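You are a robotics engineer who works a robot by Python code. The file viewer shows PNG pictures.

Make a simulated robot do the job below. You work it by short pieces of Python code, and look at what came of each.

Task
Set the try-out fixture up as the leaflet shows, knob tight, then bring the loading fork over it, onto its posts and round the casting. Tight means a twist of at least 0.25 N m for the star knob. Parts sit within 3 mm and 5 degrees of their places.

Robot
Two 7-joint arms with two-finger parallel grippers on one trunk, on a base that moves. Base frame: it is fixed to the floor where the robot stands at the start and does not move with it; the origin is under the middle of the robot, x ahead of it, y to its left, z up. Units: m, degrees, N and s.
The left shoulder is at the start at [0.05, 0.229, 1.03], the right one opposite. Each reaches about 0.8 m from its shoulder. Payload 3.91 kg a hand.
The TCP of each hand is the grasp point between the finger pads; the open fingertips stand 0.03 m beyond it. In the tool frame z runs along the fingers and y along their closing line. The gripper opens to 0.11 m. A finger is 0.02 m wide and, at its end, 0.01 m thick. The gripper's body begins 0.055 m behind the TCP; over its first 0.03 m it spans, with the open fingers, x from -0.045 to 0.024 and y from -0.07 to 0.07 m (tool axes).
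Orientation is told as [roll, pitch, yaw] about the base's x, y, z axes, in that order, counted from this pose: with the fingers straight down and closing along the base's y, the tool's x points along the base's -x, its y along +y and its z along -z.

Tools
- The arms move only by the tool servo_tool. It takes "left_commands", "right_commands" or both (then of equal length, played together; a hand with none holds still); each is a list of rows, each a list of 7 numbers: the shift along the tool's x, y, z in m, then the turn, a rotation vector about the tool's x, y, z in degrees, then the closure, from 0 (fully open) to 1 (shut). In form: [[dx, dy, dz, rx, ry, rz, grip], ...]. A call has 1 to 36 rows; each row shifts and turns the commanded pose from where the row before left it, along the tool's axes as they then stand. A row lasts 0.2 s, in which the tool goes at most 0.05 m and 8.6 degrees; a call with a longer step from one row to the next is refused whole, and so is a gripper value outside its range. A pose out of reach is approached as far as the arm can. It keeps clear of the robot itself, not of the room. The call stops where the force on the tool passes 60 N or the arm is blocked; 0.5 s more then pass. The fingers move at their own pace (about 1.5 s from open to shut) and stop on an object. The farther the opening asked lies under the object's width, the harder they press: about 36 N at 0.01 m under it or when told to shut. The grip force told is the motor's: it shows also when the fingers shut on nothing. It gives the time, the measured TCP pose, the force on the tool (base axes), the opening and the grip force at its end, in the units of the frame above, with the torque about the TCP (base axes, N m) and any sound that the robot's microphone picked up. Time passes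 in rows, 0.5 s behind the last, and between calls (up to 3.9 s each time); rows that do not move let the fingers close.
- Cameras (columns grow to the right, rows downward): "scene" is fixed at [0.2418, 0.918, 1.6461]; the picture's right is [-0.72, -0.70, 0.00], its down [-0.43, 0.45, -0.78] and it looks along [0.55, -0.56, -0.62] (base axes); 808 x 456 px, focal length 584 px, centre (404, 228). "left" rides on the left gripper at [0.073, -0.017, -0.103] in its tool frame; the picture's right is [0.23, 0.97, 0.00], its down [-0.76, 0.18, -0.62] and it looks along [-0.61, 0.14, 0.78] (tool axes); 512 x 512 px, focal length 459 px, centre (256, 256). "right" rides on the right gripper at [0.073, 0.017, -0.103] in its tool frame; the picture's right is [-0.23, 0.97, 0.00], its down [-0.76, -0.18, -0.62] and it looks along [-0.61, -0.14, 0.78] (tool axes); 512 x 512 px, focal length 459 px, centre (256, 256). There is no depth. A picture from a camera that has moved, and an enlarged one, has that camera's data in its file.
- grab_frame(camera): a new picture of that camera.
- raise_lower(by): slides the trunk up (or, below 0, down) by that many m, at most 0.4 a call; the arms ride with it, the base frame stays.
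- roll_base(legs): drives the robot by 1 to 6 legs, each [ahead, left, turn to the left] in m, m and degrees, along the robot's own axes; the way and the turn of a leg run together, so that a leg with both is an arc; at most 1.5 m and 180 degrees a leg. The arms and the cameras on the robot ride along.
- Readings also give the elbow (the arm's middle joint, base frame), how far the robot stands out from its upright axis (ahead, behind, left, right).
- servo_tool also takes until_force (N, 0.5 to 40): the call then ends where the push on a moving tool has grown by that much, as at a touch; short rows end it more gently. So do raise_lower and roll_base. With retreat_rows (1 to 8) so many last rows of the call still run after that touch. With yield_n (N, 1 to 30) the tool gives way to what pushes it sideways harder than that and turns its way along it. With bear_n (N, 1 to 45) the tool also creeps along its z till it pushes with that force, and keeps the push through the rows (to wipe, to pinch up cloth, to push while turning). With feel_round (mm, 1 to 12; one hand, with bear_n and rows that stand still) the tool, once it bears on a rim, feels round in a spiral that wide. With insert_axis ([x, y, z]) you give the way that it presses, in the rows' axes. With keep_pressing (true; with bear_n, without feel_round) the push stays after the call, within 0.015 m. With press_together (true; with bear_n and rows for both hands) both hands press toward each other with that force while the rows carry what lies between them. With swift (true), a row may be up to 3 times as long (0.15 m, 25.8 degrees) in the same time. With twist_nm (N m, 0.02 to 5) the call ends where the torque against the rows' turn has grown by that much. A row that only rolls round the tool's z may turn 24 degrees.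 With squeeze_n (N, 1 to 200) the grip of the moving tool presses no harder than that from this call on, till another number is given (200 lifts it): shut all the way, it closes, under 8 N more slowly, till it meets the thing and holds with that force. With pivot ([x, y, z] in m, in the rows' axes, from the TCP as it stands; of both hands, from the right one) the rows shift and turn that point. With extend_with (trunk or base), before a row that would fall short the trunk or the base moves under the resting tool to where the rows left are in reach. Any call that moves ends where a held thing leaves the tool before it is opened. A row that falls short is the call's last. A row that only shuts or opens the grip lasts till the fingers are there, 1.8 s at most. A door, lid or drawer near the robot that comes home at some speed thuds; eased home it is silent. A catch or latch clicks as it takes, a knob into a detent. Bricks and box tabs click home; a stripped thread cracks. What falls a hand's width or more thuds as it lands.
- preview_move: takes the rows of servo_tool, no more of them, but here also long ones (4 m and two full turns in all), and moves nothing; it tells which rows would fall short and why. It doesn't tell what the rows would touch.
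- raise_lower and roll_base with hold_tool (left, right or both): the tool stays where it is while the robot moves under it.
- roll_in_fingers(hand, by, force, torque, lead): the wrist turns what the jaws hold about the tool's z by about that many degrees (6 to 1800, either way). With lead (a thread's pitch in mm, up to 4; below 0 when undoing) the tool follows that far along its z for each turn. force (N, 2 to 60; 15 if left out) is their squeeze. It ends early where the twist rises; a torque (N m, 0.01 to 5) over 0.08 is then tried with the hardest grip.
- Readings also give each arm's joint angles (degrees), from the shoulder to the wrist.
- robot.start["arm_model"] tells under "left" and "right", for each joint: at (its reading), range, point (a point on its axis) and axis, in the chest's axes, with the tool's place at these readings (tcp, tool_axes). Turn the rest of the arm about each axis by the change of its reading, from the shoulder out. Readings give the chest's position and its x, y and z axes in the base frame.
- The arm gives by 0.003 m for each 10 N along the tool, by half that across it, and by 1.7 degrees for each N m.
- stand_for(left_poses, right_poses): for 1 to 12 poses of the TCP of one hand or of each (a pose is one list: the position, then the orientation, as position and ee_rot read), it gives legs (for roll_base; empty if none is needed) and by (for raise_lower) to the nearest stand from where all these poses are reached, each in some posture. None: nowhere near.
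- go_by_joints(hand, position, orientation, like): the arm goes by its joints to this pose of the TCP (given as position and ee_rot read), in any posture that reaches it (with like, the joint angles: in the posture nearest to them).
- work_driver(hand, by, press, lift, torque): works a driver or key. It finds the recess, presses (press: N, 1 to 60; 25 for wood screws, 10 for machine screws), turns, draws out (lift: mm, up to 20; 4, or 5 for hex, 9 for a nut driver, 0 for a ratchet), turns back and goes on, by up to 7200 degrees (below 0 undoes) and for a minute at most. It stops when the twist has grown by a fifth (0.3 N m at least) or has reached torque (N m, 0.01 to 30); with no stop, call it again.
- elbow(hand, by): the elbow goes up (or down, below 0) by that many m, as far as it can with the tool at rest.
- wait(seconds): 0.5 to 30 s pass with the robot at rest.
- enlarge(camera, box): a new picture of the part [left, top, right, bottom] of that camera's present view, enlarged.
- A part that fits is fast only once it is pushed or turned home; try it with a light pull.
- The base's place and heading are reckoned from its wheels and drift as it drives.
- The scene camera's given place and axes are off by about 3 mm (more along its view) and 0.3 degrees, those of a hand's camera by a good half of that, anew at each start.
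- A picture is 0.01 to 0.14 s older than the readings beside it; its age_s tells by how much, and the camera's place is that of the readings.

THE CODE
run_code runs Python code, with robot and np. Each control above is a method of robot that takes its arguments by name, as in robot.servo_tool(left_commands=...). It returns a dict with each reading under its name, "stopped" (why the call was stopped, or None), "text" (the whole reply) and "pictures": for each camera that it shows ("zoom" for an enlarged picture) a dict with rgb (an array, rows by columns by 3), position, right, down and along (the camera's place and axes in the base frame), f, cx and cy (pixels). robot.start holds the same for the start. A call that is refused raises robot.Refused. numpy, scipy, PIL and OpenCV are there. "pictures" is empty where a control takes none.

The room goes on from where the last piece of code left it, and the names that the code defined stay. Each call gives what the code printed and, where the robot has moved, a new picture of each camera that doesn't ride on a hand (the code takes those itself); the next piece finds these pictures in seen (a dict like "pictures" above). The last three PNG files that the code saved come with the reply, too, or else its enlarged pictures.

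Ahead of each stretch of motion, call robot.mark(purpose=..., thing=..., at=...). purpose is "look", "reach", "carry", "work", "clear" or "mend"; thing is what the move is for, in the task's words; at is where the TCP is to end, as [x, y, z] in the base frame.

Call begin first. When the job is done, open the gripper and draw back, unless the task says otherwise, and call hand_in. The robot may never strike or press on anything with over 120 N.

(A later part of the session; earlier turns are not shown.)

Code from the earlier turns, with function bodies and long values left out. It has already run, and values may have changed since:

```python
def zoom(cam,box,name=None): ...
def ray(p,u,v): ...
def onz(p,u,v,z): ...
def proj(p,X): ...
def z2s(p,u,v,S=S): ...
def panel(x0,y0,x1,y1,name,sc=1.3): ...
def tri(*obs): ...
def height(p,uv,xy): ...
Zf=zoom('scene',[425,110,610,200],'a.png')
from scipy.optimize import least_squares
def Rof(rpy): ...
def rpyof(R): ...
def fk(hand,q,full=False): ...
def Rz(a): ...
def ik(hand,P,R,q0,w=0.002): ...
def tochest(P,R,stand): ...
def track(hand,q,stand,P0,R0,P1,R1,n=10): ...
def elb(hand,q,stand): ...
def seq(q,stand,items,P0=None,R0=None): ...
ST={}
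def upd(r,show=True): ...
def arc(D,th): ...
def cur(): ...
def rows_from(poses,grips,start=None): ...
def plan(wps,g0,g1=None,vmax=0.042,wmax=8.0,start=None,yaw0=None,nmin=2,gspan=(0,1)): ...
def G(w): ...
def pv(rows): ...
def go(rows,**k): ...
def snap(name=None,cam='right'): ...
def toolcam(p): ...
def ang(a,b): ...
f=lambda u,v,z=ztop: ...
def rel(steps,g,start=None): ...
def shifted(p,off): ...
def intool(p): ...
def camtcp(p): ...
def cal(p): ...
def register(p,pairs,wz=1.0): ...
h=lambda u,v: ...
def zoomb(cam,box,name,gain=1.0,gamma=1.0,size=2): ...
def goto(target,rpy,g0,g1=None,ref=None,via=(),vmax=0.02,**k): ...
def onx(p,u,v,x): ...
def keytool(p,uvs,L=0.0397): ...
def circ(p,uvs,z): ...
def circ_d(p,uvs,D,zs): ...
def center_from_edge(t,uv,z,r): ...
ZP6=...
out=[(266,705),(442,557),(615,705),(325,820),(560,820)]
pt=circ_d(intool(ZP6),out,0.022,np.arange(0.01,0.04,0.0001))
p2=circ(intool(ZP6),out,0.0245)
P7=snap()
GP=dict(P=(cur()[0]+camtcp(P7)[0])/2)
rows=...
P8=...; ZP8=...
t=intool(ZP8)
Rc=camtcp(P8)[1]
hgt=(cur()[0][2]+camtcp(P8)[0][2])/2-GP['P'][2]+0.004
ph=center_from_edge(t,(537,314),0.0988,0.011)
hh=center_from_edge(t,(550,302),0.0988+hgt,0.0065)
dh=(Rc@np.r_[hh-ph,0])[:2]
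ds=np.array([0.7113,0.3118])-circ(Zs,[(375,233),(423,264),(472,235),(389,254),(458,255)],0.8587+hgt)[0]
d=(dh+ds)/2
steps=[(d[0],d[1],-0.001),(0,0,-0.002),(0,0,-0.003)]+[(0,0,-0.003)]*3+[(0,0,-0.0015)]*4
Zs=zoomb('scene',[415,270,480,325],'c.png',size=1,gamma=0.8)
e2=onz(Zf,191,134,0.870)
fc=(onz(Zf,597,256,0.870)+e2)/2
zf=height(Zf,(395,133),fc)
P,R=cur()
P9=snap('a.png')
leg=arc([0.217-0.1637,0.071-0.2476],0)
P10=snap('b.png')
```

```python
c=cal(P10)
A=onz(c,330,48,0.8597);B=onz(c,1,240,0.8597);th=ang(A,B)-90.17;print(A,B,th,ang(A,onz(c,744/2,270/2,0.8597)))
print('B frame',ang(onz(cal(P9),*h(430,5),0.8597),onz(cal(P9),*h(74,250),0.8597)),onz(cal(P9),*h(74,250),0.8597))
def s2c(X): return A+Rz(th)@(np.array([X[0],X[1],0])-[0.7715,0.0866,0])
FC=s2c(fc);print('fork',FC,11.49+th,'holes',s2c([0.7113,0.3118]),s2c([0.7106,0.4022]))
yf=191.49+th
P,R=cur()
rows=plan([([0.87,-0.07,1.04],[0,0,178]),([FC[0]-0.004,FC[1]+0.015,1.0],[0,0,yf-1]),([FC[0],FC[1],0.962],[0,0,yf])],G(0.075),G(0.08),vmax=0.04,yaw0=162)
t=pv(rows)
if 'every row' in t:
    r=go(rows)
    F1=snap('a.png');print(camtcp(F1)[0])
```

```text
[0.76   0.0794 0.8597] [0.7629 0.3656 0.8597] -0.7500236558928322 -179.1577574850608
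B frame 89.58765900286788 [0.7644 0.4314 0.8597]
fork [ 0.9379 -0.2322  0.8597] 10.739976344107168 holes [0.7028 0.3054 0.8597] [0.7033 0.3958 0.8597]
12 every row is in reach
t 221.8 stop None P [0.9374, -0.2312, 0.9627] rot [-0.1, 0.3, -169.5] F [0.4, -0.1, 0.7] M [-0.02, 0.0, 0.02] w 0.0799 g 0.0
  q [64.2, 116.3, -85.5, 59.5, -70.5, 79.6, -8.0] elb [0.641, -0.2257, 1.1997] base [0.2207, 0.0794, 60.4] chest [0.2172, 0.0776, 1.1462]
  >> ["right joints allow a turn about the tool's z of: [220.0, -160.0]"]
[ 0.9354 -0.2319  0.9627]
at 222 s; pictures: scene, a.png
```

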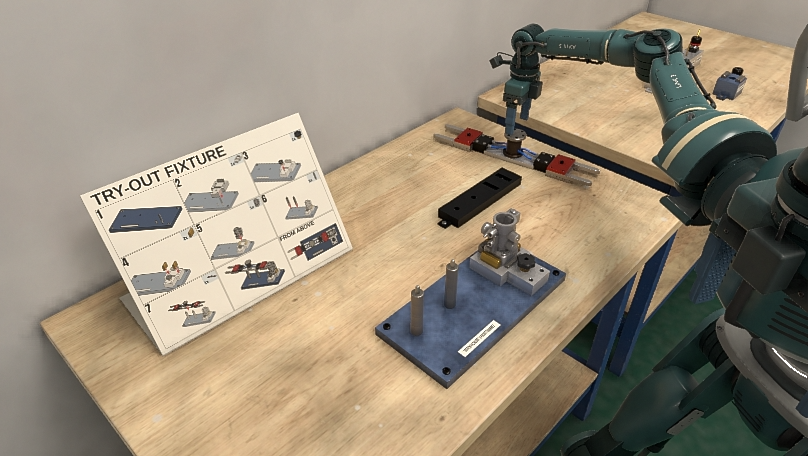

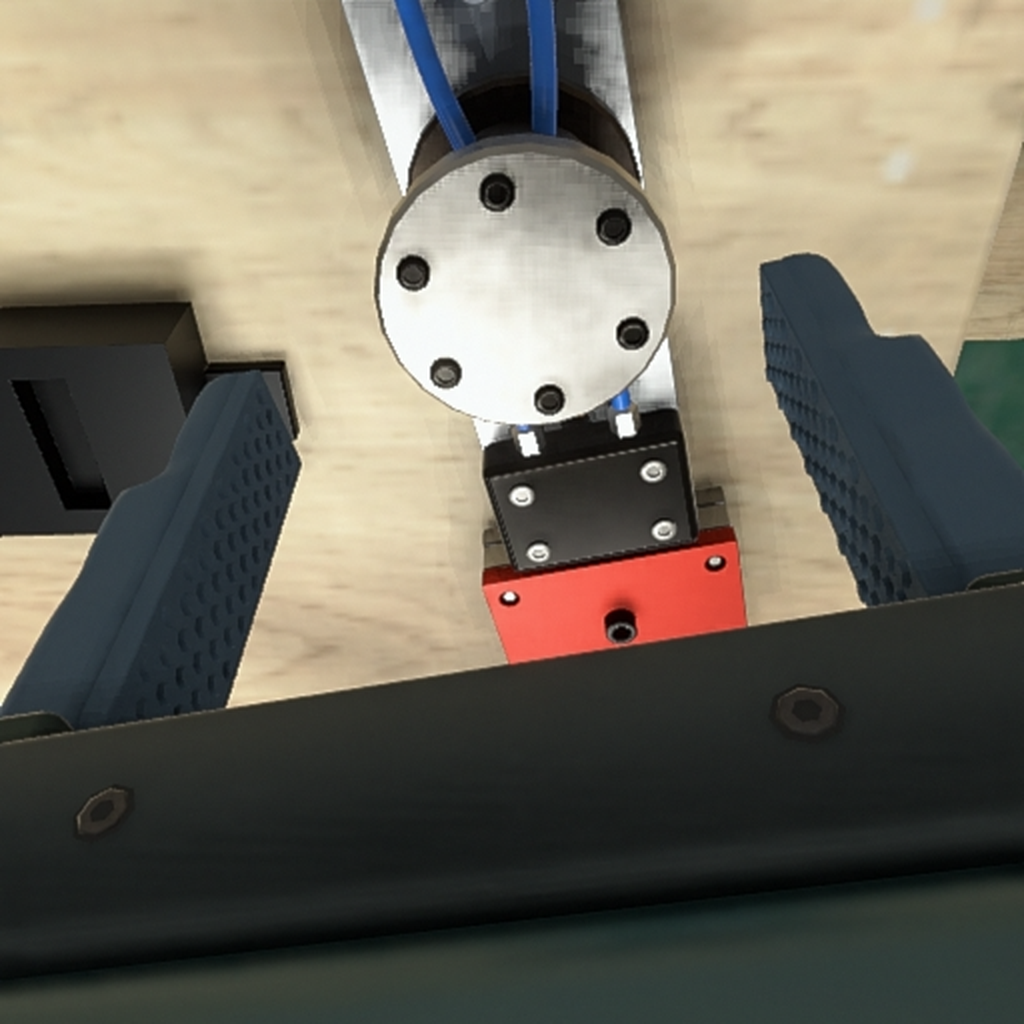

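```python
c=cal(F1);ZF1=zoomb('right',[160,0,360,220],'a.png',gamma=1.2)
Zs=zoomb('scene',[480,115,560,175],'c.png',size=1)
for z in [0.908,0.91,0.912]:
    print(z,circ(c,[h(*u) for u in [(497,192),(613,228),(632,334),(549,400),(446,374),(413,273)]],z+0.001),circ(c,[h(*u) for u in [(374,288),(526,143),(676,283),(525,425),(420,385),(636,378)]],z-0.001))
for z in [0.85,0.852]:
    l=[onz(c,*h(*u),z) for u in [(341,0),(405,195),(474,420),(481,443)]];r_=[onz(c,*h(*u),z) for u in [(616,0),(642,185),(668,340),(677,405)]]
    print(z,ang(l[2],l[0]),ang(r_[3],r_[0]),np.linalg.norm(np.cross((l[0]-l[2])/np.linalg.norm(l[0]-l[2]),r_[1]-l[1])))
print('red screw',onz(c,*h(622,631),0.871),'hole?',onz(c,*h(478,0),0.851))
print('bar height',height(Zf,(262,212),onz(Zf,258,224,0.839))-0.839)
```

```text
0.908 (array([ 0.9365, -0.234 ]), np.float64(0.04260150628109093)) (array([ 0.9368, -0.2341]), np.float64(0.05625694369686552))
0.91 (array([ 0.9375, -0.234 ]), np.float64(0.042062625138886686)) (array([ 0.9378, -0.2341]), np.float64(0.05555421922246856))
0.912 (array([ 0.9384, -0.234 ]), np.float64(0.04152374399664188)) (array([ 0.9387, -0.2341]), np.float64(0.054851494748066804))
0.85 11.115769682123618 10.97408677914584 0.054871648212224386
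0.852 11.115769682123629 10.974086779145814 0.054366177192001826
red screw [ 0.8104 -0.2593  0.871 ] hole? [ 0.9778 -0.2263  0.851 ]
bar height 0.008552487853241697
at 222 s; pictures: a.png, c.png
```

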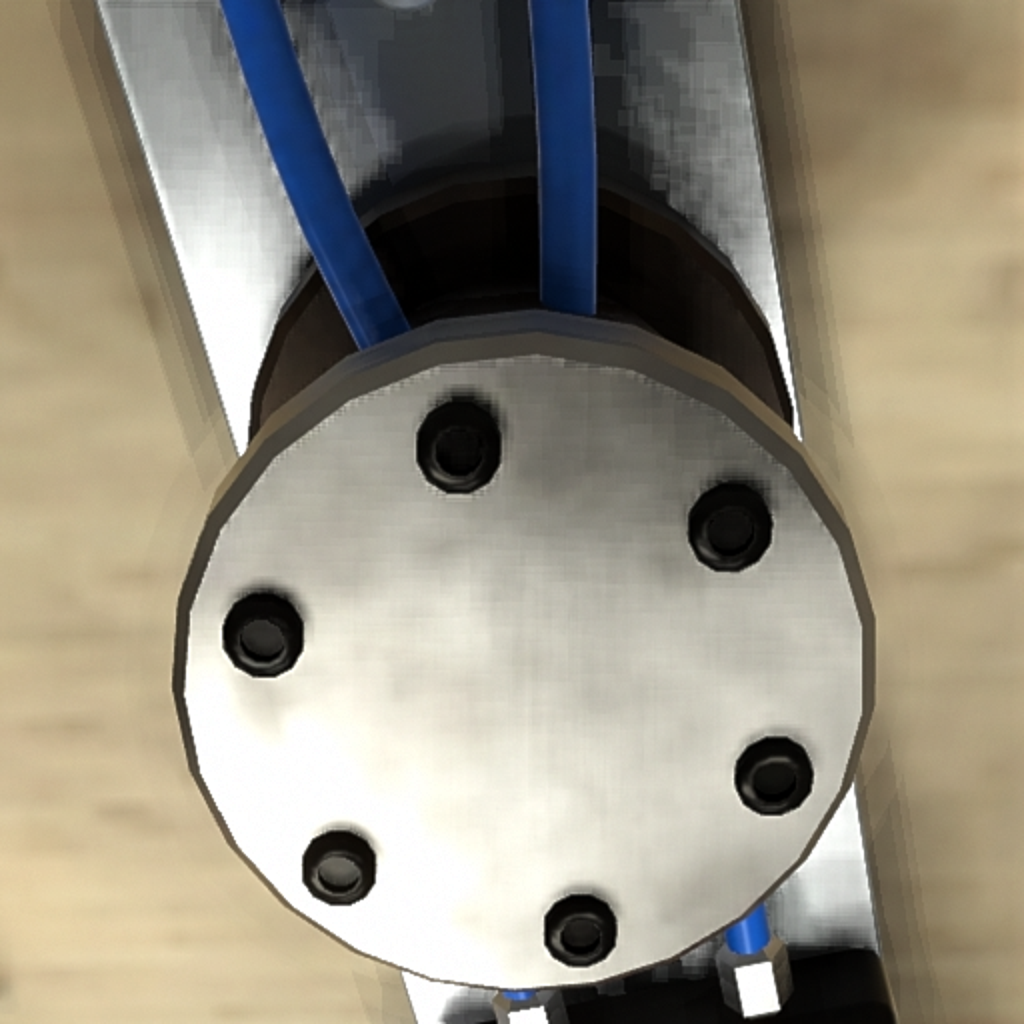

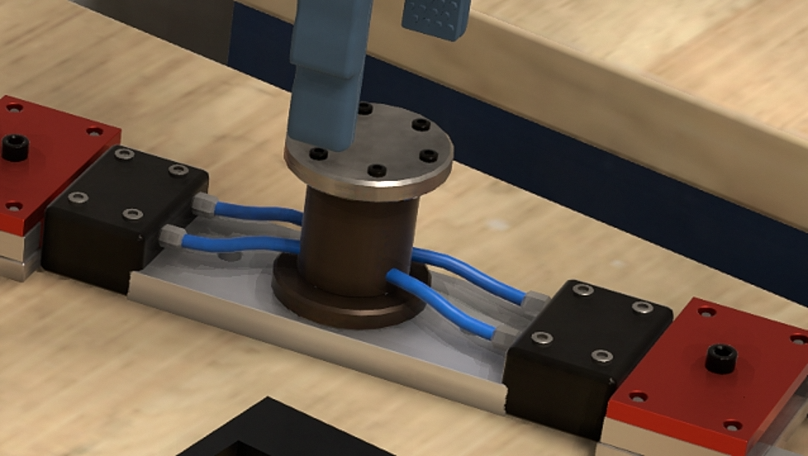

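```python
P,R=cur();d=P-camtcp(F1)[0]
rows=plan([(np.array([0.9375,-0.234,0.935])+d,[0,0,191.05]),(np.array([0.9375,-0.234,0.8745])+d,[0,0,191.05])],G(0.08),G(0.07),vmax=0.025,gspan=(0.5,1))
t=pv(rows)
if 'every row' in t:
    r=go(rows)
    F2=snap('a.png');print(camtcp(F2)[0])
    Zs=zoomb('scene',[480,115,560,175],'c.png',size=1)
```

```text
6 every row is in reach
t 223.5 stop None P [0.939, -0.2337, 0.8735] rot [0.0, -0.2, -168.6] F [0.4, -0.3, 1.0] M [-0.01, -0.03, -0.01] w 0.0703 g 0.0
  q [70.5, 110.4, -104.5, 55.3, -64.3, 68.1, -11.9] elb [0.6566, -0.2129, 1.1703] base [0.2207, 0.0794, 60.4] chest [0.2183, 0.0762, 1.1423]
  >> ["right joints allow a turn about the tool's z of: [190.0, -160.0]"]
[ 0.9377 -0.2343  0.8745]
at 223 s; pictures: scene, a.png, c.png
```

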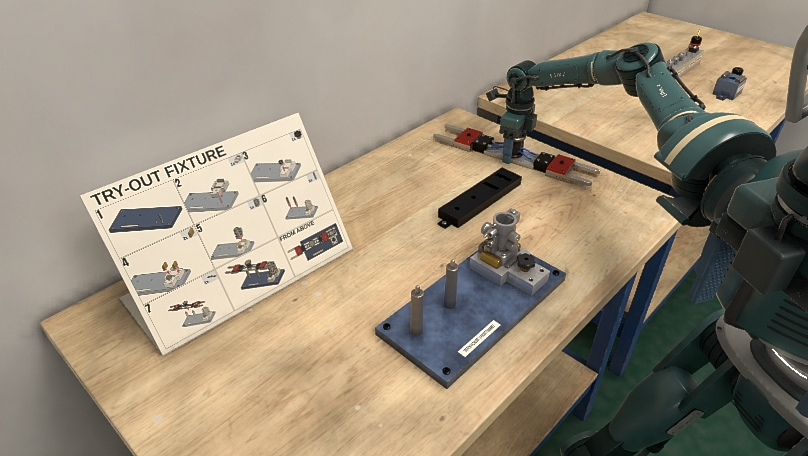

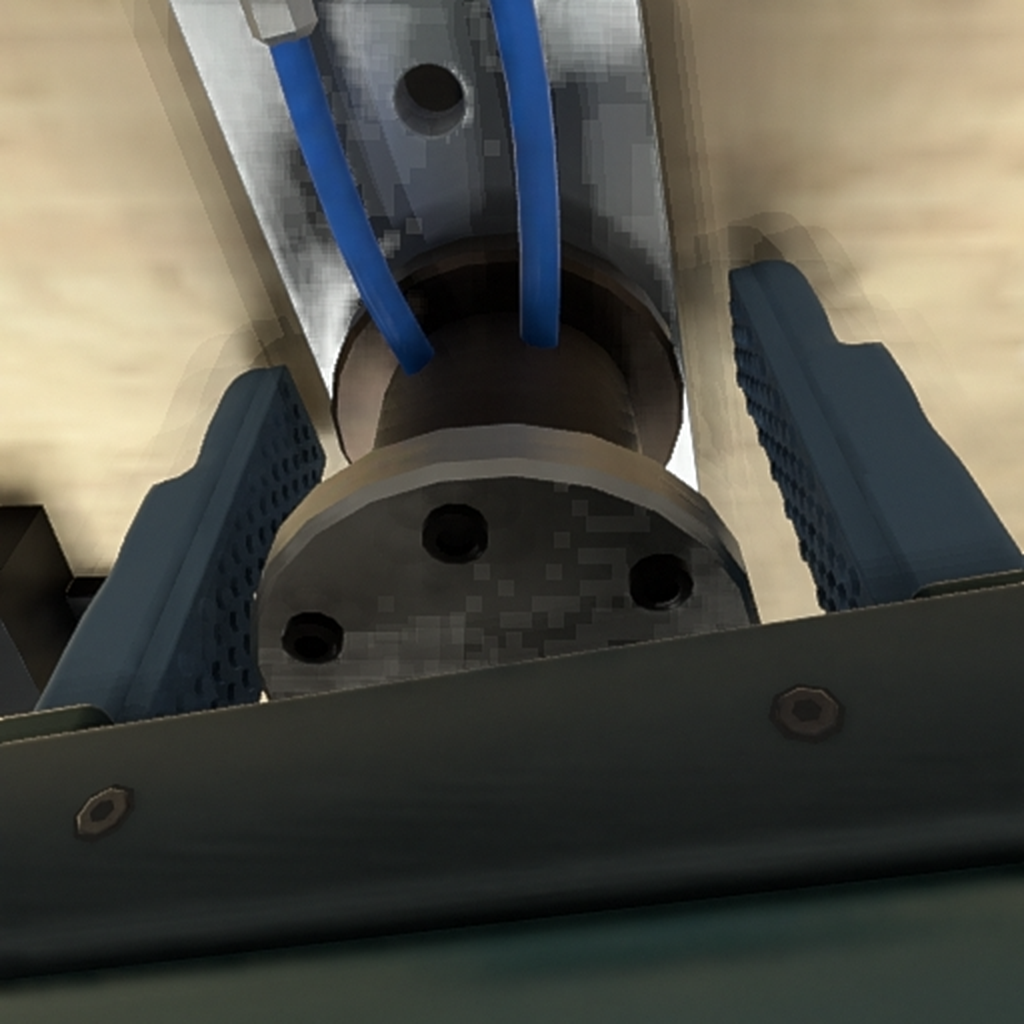

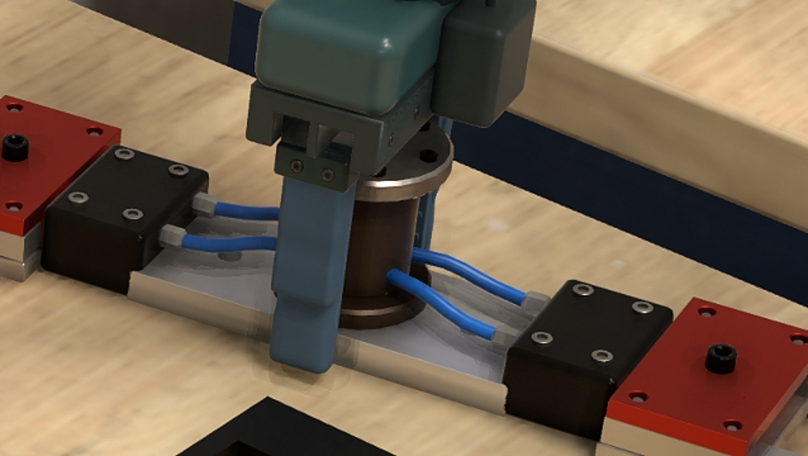

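```python
t=intool(F2)
for z in [-0.038,-0.0365,-0.035]: print(z,circ(t,[h(*u) for u in [(312,638),(455,535),(662,582)]],z))
for z in [0.023,0.0245]:
    print(z,'hole',circ(t,[h(*u) for u in [(394,99),(430,63),(467,97),(432,136)]],z))
    l=[onz(t,*h(*u),z) for u in [(169,0),(328,395)]];r_=[onz(t,*h(*u),z) for u in [(637,0),(697,485)]];print(l,r_,ang(l[1],l[0]),ang(r_[1],r_[0]))
HM=(s2c([0.7113,0.3118])+s2c([0.7106,0.4022]))/2;print(HM)
P,R=cur()
wps=[([P[0]-0.002,P[1]+0.002,0.93],[0,0,191]),([0.915,-0.17,1.03],[0,0,198]),([0.86,0.02,1.07],[0,0,228]),([0.77,0.26,1.07],[0,0,260]),([0.708,0.343,1.05],[0,0,269]),([HM[0],HM[1],1.028],[0,0,269.5])]
rows=plan(wps,1,vmax=0.032,wmax=6,yaw0=191);pv(rows)
```

```text
-0.038 (array([ 0.0012, -0.0007]), np.float64(0.04225753652699734))
-0.0365 (array([-0.0005, -0.0011]), np.float64(0.043218419082334036))
-0.035 (array([-0.0021, -0.0015]), np.float64(0.044179301637670754))
0.023 hole (array([ 0.0457, -0.0005]), np.float64(0.009249757466919162))
[array([ 0.0641, -0.0285,  0.023 ]), array([ 0.0066, -0.0291,  0.023 ])] [array([0.0511, 0.0273, 0.023 ]), array([-0.0249,  0.0267,  0.023 ])] 0.5756306947305663 0.4320910247159634
0.0245 hole (array([ 0.0454, -0.0008]), np.float64(0.009359035176057604))
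[array([ 0.064 , -0.0291,  0.0245]), array([ 0.0058, -0.0296,  0.0245])] [array([0.0508, 0.0274, 0.0245]), array([-0.0261,  0.0269,  0.0245])] 0.575630694730566 0.4320910247159637
[0.703  0.3506 0.8597]
26 every row is in reach
at 223 s; pictures: scene
```

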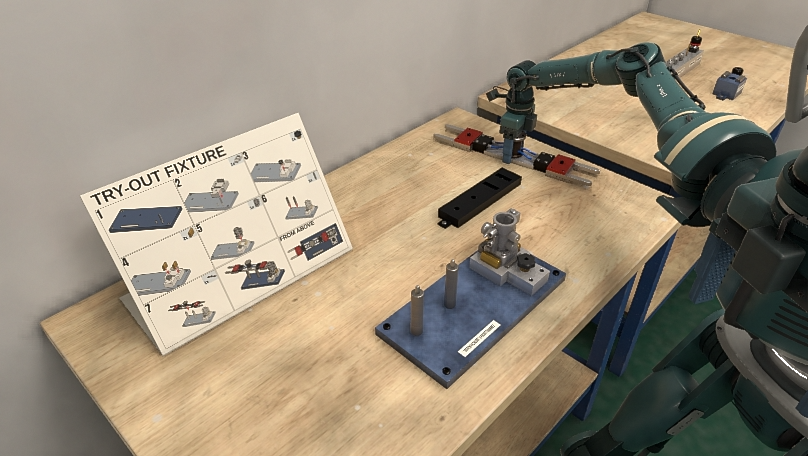

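```python
r=go([[0.0008,-0.001,0.0003,0,0,0.5,G(0.066)],[0,0,0,0,0,0,G(0.06)],[0,0,0,0,0,0,1]])
F3=snap();GF=dict(P=(cur()[0]+camtcp(F3)[0])/2,rot=ST['right_ee_rot']);print(GF)
assert 0.052<ST['right_gripper_width']<0.058
robot.mark(purpose='carry',thing='loading fork',at=[0.703,0.3506,0.988])
P,R=cur()
r=go(plan([([P[0]-0.001,P[1]+0.001,0.91],[0,0,191]),([0.925,-0.205,0.985],[0,0,193])],1,vmax=0.03,yaw0=191))
F4=snap('a.png')
Zs=zoomb('scene',[420,70,620,185],'c.png',size=1)
```

```text
t 224.8 stop None P [0.939, -0.2322, 0.875] rot [0.0, -0.2, -169.2] F [-0.9, -0.1, 0.4] M [0.01, 0.03, -0.02] w 0.0556 g 36.1
  q [70.4, 110.3, -104.4, 55.2, -64.2, 68.2, -11.4] elb [0.6589, -0.2132, 1.1706] base [0.2207, 0.0794, 60.4] chest [0.2184, 0.0763, 1.1423]
  >> ["right joints allow a turn about the tool's z of: [190.0, -160.0]"]
{'P': array([ 0.9384, -0.2332,  0.8741]), 'rot': [0.0, -0.2, -169.2]}
t 227.1 stop None P [0.9261, -0.2046, 0.9864] rot [0.1, -0.1, -167.1] F [-0.3, 0.6, -18.1] M [-0.01, 0.02, -0.01] w 0.0556 g 35.3
  q [60.8, 119.9, -79.7, 68.3, -71.0, 81.2, -4.2] elb [0.6257, -0.2318, 1.2151] base [0.2207, 0.0794, 60.4] chest [0.2195, 0.0763, 1.1457]
  >> ["right joints allow a turn about the tool's z of: [230.0, -170.0]"]
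at 227 s; pictures: scene, a.png, c.png
```

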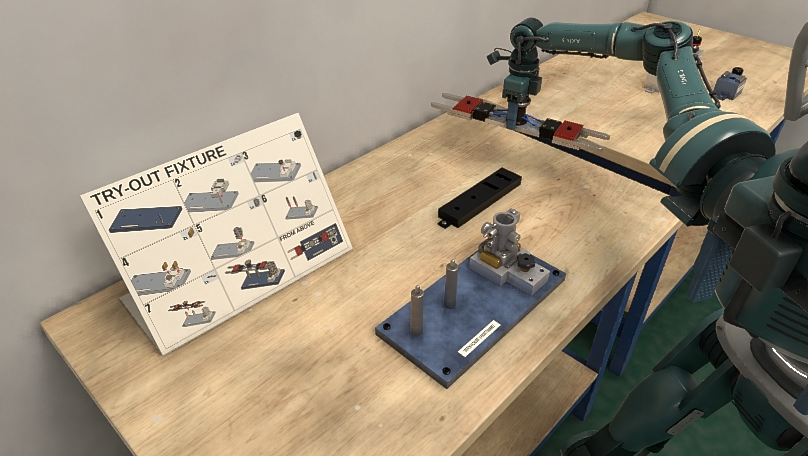

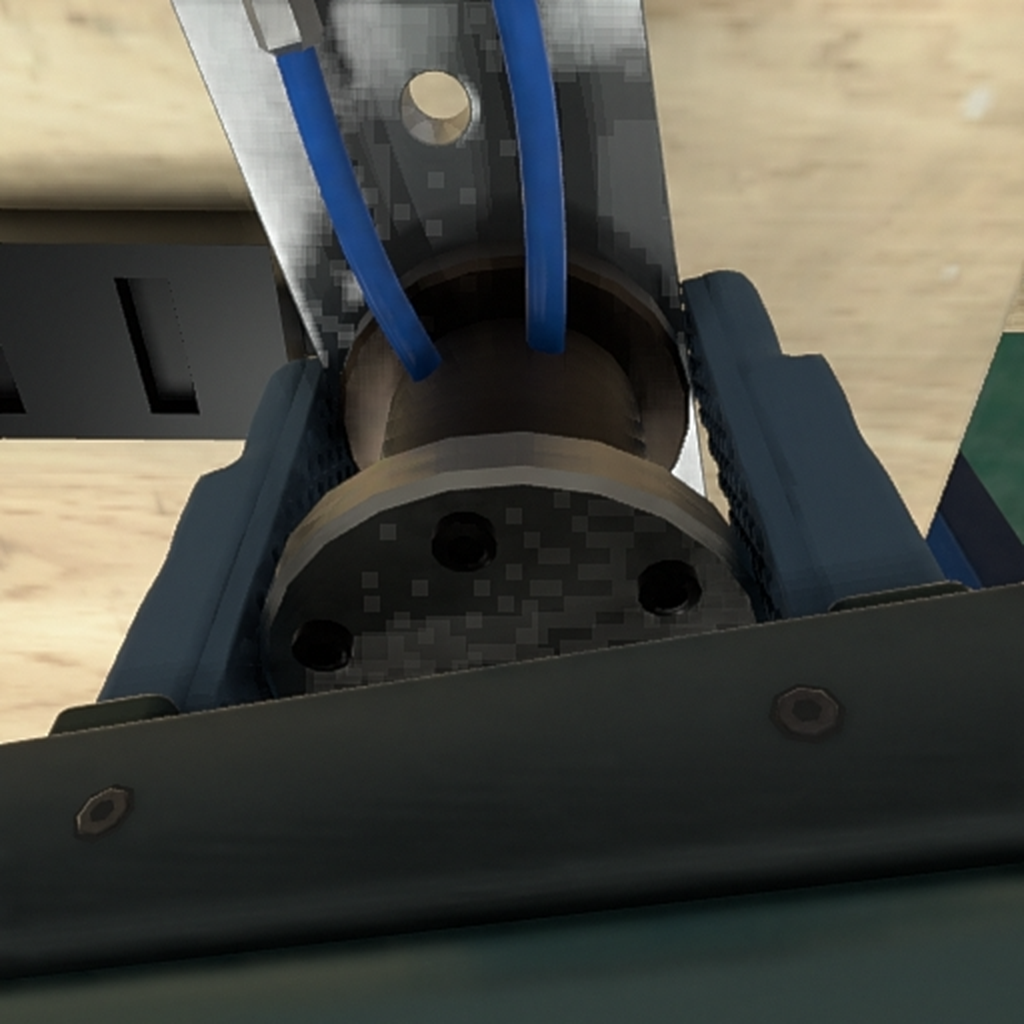

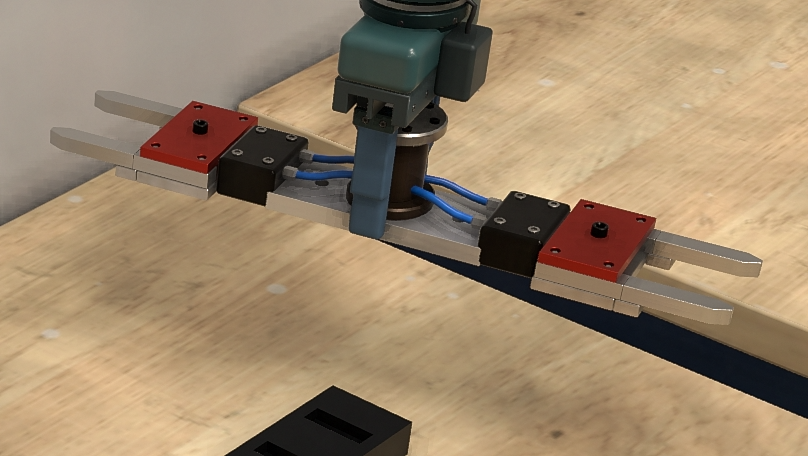

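```python
wps=[([0.905,-0.13,1.045],[0,0,204]),([0.855,0.04,1.07],[0,0,231]),([0.77,0.26,1.068],[0,0,260]),([0.708,0.343,1.048],[0,0,269]),([HM[0]+0.001,HM[1],1.022],[0,0,269.6])]
rows=plan(wps,1,vmax=0.032,wmax=6,yaw0=193);t=pv(rows)
if 'every row' in t:
    r=go(rows)
    F5=snap('a.png');print(camtcp(F5)[0])
    Zs=zoomb('scene',[335,165,545,345],'c.png',size=1)
```

```text
22 every row is in reach
t 232.6 stop None P [0.7027, 0.3486, 1.0176] rot [-0.1, 0.3, -90.3] F [-0.1, 0.0, -17.5] M [0.02, 0.02, 0.04] w 0.0556 g 36.0
  q [86.2, 54.8, -73.4, 97.5, -90.5, 103.5, 13.3] elb [0.7489, 0.0573, 1.1366] base [0.2207, 0.0794, 60.4] chest [0.2181, 0.0775, 1.1465]
  >> ["right joints allow a turn about the tool's z of: [150.0, -180.0]"]
[0.7032 0.3465 1.0186]
at 233 s; pictures: scene, a.png, c.png
```

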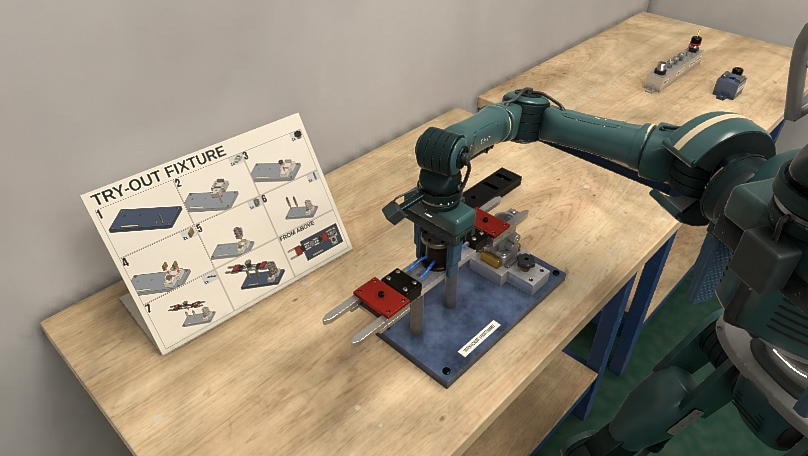

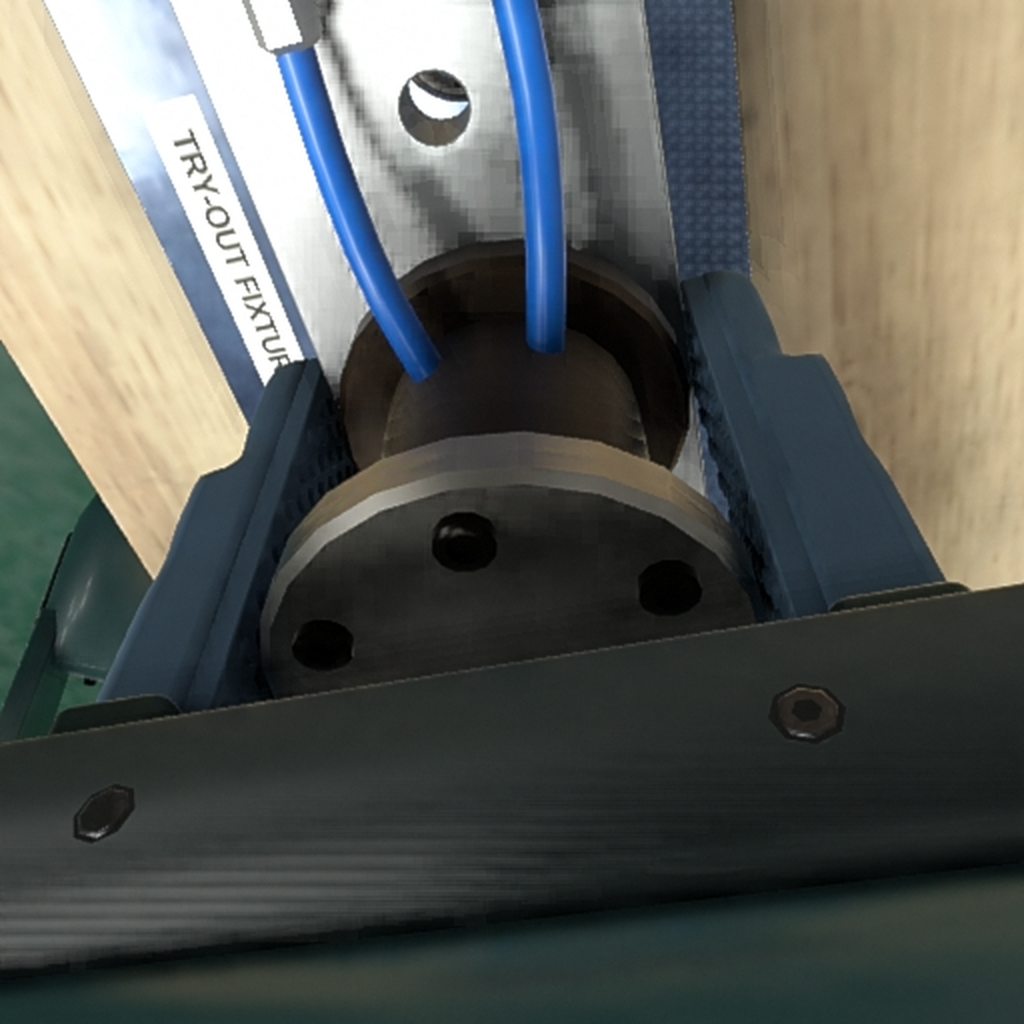

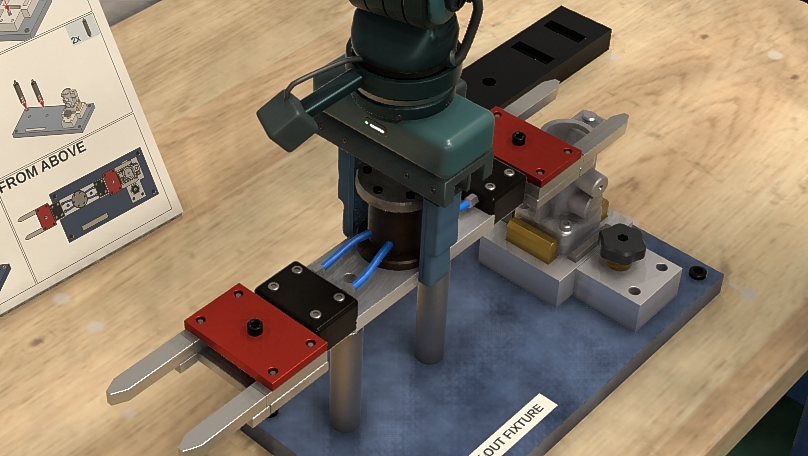

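```python
Za_=zoomb('scene',[355,255,440,320],'a.png',size=1)
Zb_=zoomb('scene',[470,195,545,255],'b.png',size=1)
ZF5=zoomb('right',[175,10,261,96],'c.png',gamma=1.0)
```

```text
at 233 s; pictures: a.png, b.png, c.png
```

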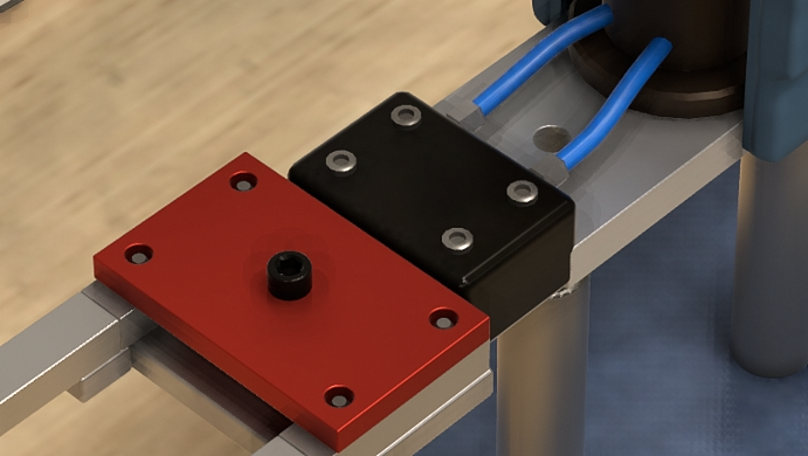

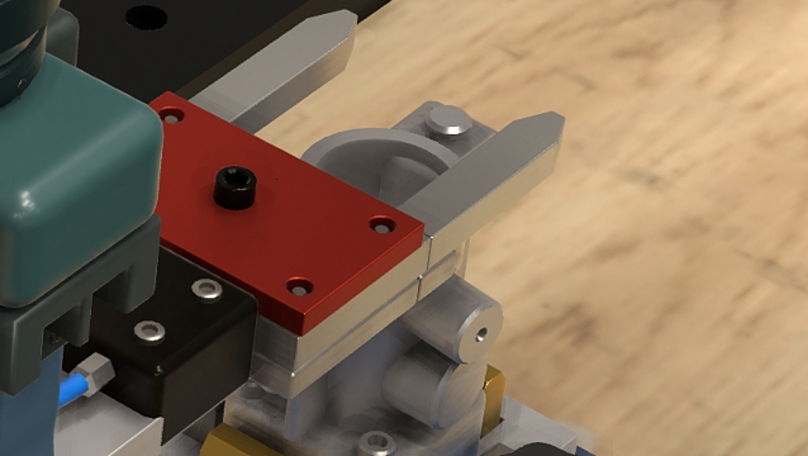

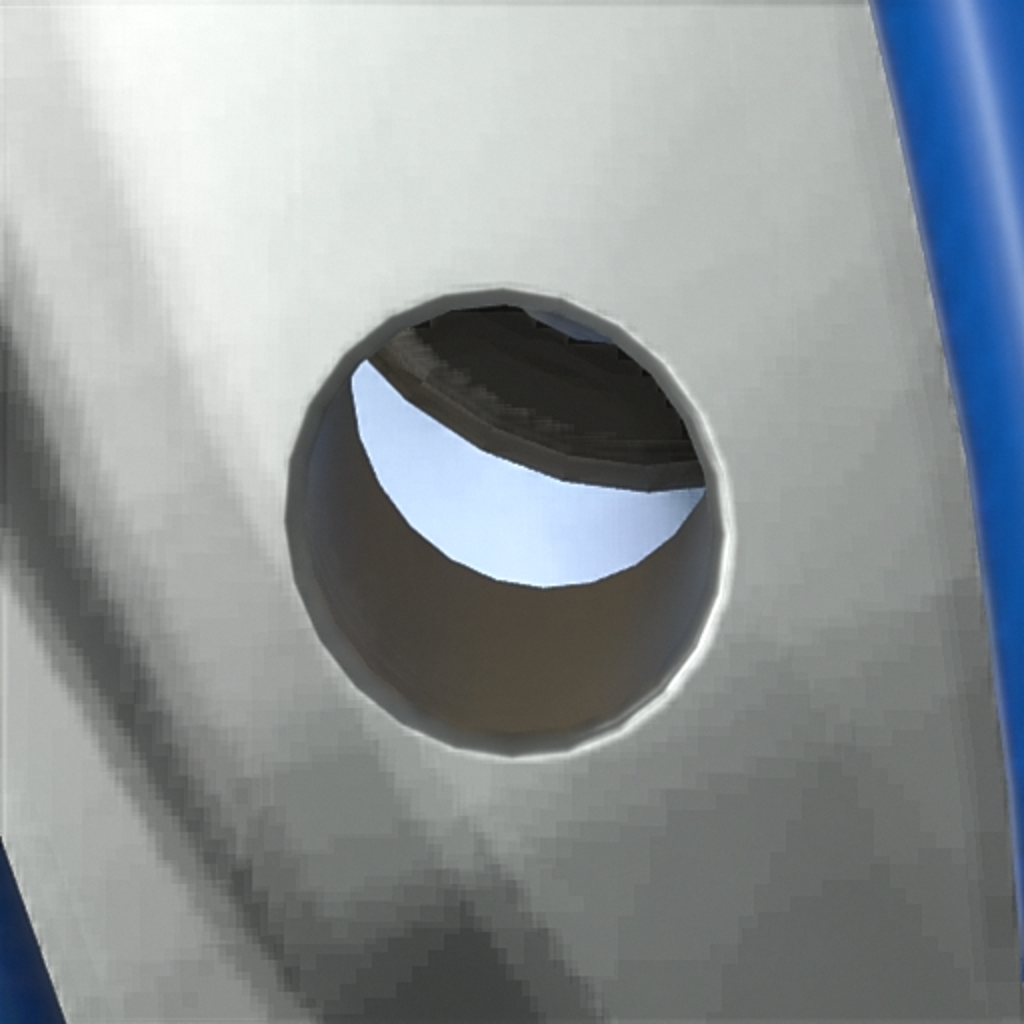

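```python
def circ_r(p,uvs,z,r,c0):
    A=np.array([onz(p,*uv,z)[:2] for uv in uvs]);s=least_squares(lambda c:np.linalg.norm(A-c,axis=1)-r,c0,x_scale=1e-3);return s.x,np.abs(s.fun).max()
t=intool(ZF5);Pc,Rc=camtcp(F5);zt=(Pc[2]+cur()[0][2])/2
hb=circ(t,[(352,380),(410,525),(545,587),(660,545),(705,492)],0.034);ht=circ(t,[(290,520),(503,293),(730,520),(515,755)],0.0235);print('hole bottom',hb,'top',ht)
for dz in [-0.001,0,0.001]:
    pc=circ_r(t,[(367,360),(465,440),(565,482),(650,492),(705,489)],zt-0.953+dz,0.011,[0.048,0]);print('post',pc,(Rc@np.r_[pc[0]-hb[0],0])[:2])
lift=zt-GF['P'][2]
for dz in [-0.001,0,0.001]:
    a=onz(Za_,289,265,0.870+lift+dz);b=onz(Zb_,235,178,0.870+lift+dz);m=(a+b)/2
    print(dz,m,np.linalg.norm(a-b),ang(b,a),'move',np.array([0.71095,0.357])-m[:2],'hole',np.array([0.7106,0.4022])-onz(Za_,551,139,0.8495+lift+dz)[:2])
print('posts line',ang([0.7113,0.3118],[0.7106,0.4022]))
c=cal(F5);print('plate back edge',ang(onz(c,*h(749,265),0.8597),onz(c,*h(733,0),0.8597)),'front',ang(onz(c,*h(248,425),0.8597),onz(c,*h(45,0),0.8597)),'bar',ang(onz(c,*h(305,358),zt-0.0235),onz(c,*h(170,0),zt-0.0235)),ang(onz(c,*h(678,280),zt-0.0235),onz(c,*h(643,0),zt-0.0235)))
```

```text
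hole bottom (array([ 0.0448, -0.0002]), np.float64(0.008852752794339742)) top (array([ 0.0444, -0.0003]), np.float64(0.009693204348970398))
post (array([0.0454, 0.0011]), np.float64(2.0193042348834456e-05)) [0.0012 0.0007]
post (array([0.0452, 0.0009]), np.float64(1.6653595257170098e-05)) [0.0011 0.0004]
post (array([0.045 , 0.0008]), np.float64(1.5605623171367072e-05)) [0.0009 0.0002]
-0.001 [0.7115 0.3551 1.013 ] 0.25893021197528326 90.22750385486788 move [-0.0006  0.0019] hole [-0.0015  0.003 ]
0 [0.7108 0.356  1.014 ] 0.2585212038719941 90.2275038548679 move [0.0002 0.001 ] hole [-0.0008  0.0022]
0.001 [0.71   0.3568 1.015 ] 0.2581121957687049 90.22750385486789 move [0.0009 0.0002] hole [-0.0001  0.0014]
posts line 90.44365314254739
plate back edge 88.80496330704887 front 89.16804672792638 bar 87.56473361416977 89.47135349927945
at 233 s; pictures: none, as the robot has not moved
```

```python
steps=[(0.001,0.0004,-0.002),(0,0,-0.003),(0,0,-0.004)]+[(0,0,-0.003)]*6+[(0,0,-0.0015)]*5
r=go(rel(steps,1),until_force=14)
F6=snap('a.png');print(camtcp(F6)[0])
Zs=zoomb('scene',[335,180,545,345],'b.png',size=1)
Zb_=zoomb('scene',[470,205,545,265],'c.png',size=1)
```

```text
t 235.5 stop None P [0.7031, 0.3501, 0.9906] rot [0.0, -0.2, -90.3] F [0.9, 1.7, -5.1] M [-0.15, 0.0, 0.0] w 0.0556 g 35.4
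  q [83.2, 54.9, -74.6, 97.6, -92.6, 100.4, 12.9] elb [0.7496, 0.0584, 1.1269] base [0.2207, 0.0794, 60.4] chest [0.2189, 0.0774, 1.1454]
  >> ["right joints allow a turn about the tool's z of: [160.0, -180.0]"]
[0.703  0.3497 0.9908]
at 236 s; pictures: scene, a.png, b.png, c.png
```

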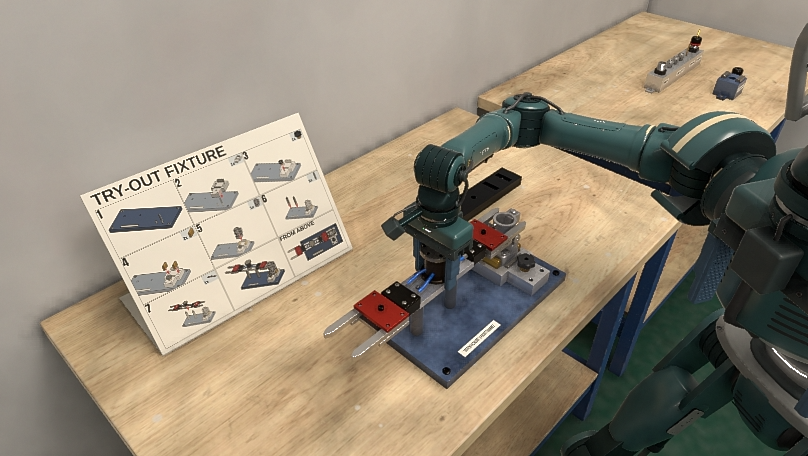

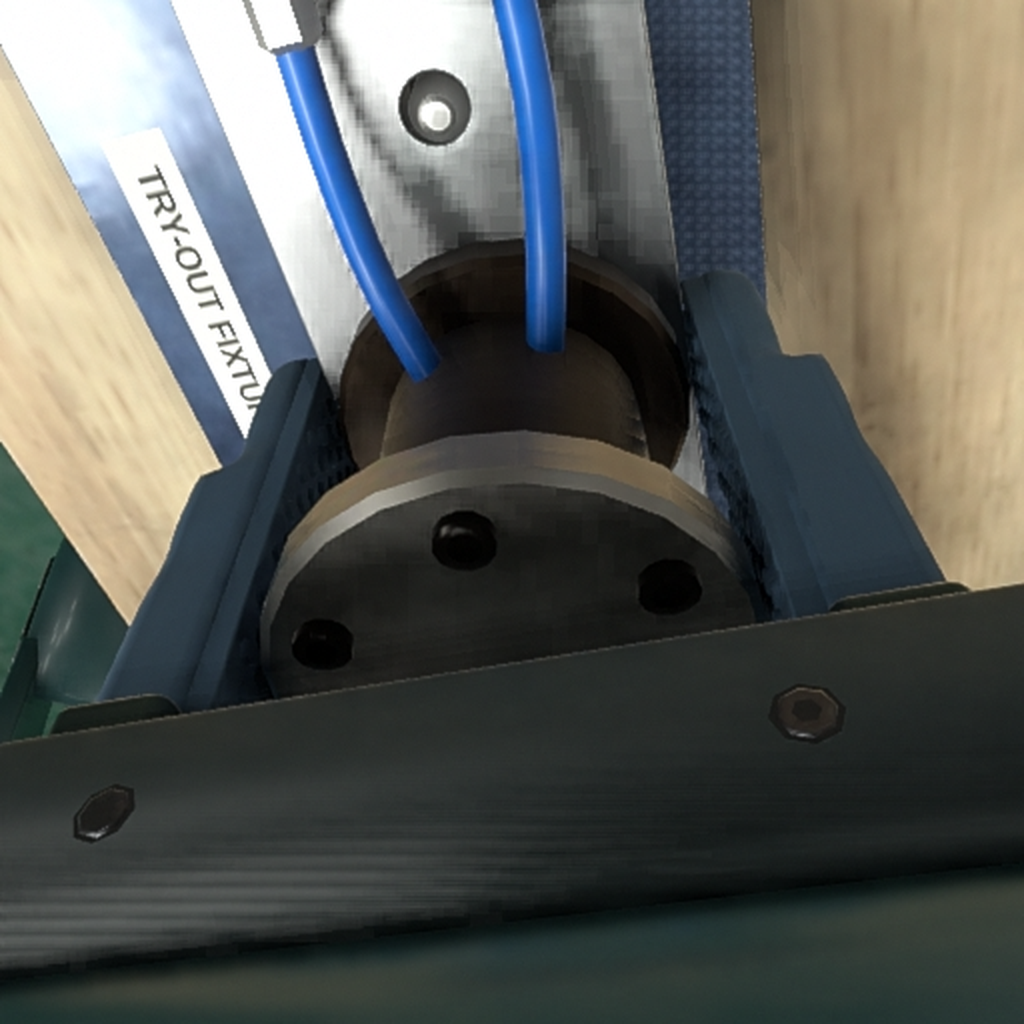

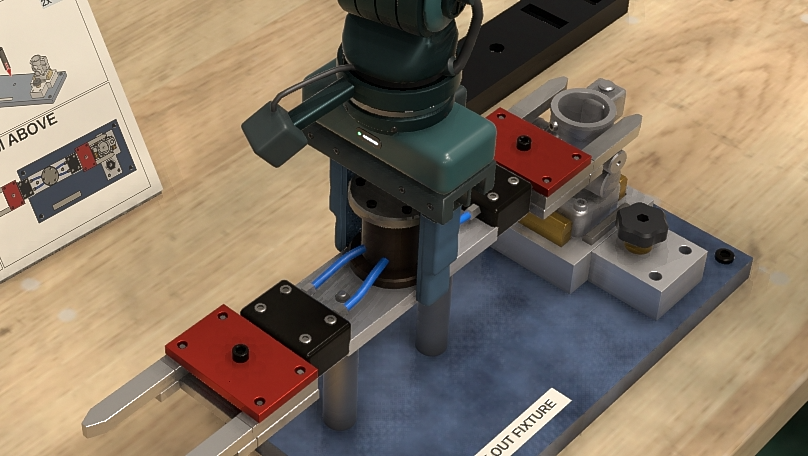

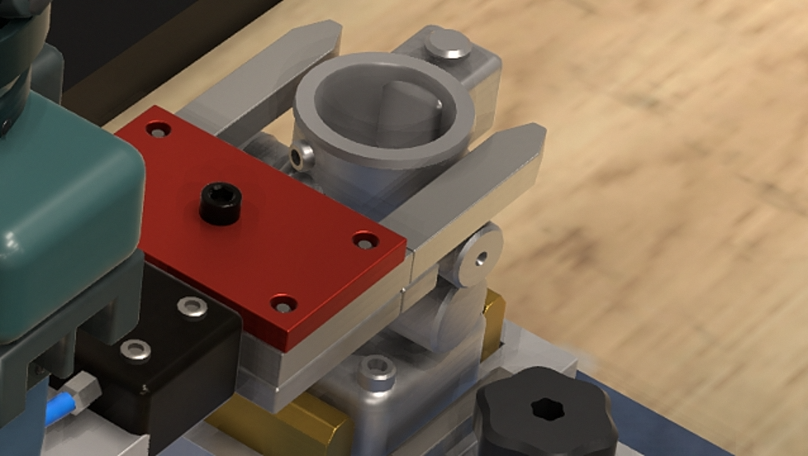

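```python
r=go(rel([(0,0,-0.001)]*7,1),until_force=14)
F7=snap();print(camtcp(F7)[0])
ZF7=zoomb('right',[175,10,261,96],'a.png',gamma=1.0)
Za_=zoomb('scene',[355,265,440,330],'b.png',size=1)
Zb_=zoomb('scene',[470,205,545,265],'c.png',size=1)
```

```text
t 237.6 stop stopped in row 7 (right hand): the force on the tool changed by as much as was asked; the commanded pose now lies on the row's line, as far along as the tool got P [0.7033, 0.3501, 0.9906] rot [-0.1, -0.1, -90.3] F [-1.2, -0.6, -13.9] M [0.04, 0.03, -0.03] w 0.0556 g 36.1
  q [83.1, 55.0, -74.4, 97.6, -92.6, 100.5, 12.8] elb [0.7496, 0.0584, 1.1269] base [0.2206, 0.0794, 60.4] chest [0.2191, 0.0775, 1.1449]
  >> ["right joints allow a turn about the tool's z of: [160.0, -180.0]", "stopped in row 7 (right hand): the force on the tool changed by as much as was asked; the commanded pose now lies on the row's line, as far along as the tool got"]
[0.7032 0.3498 0.9907]
at 238 s; pictures: scene, a.png, b.png, c.png
```

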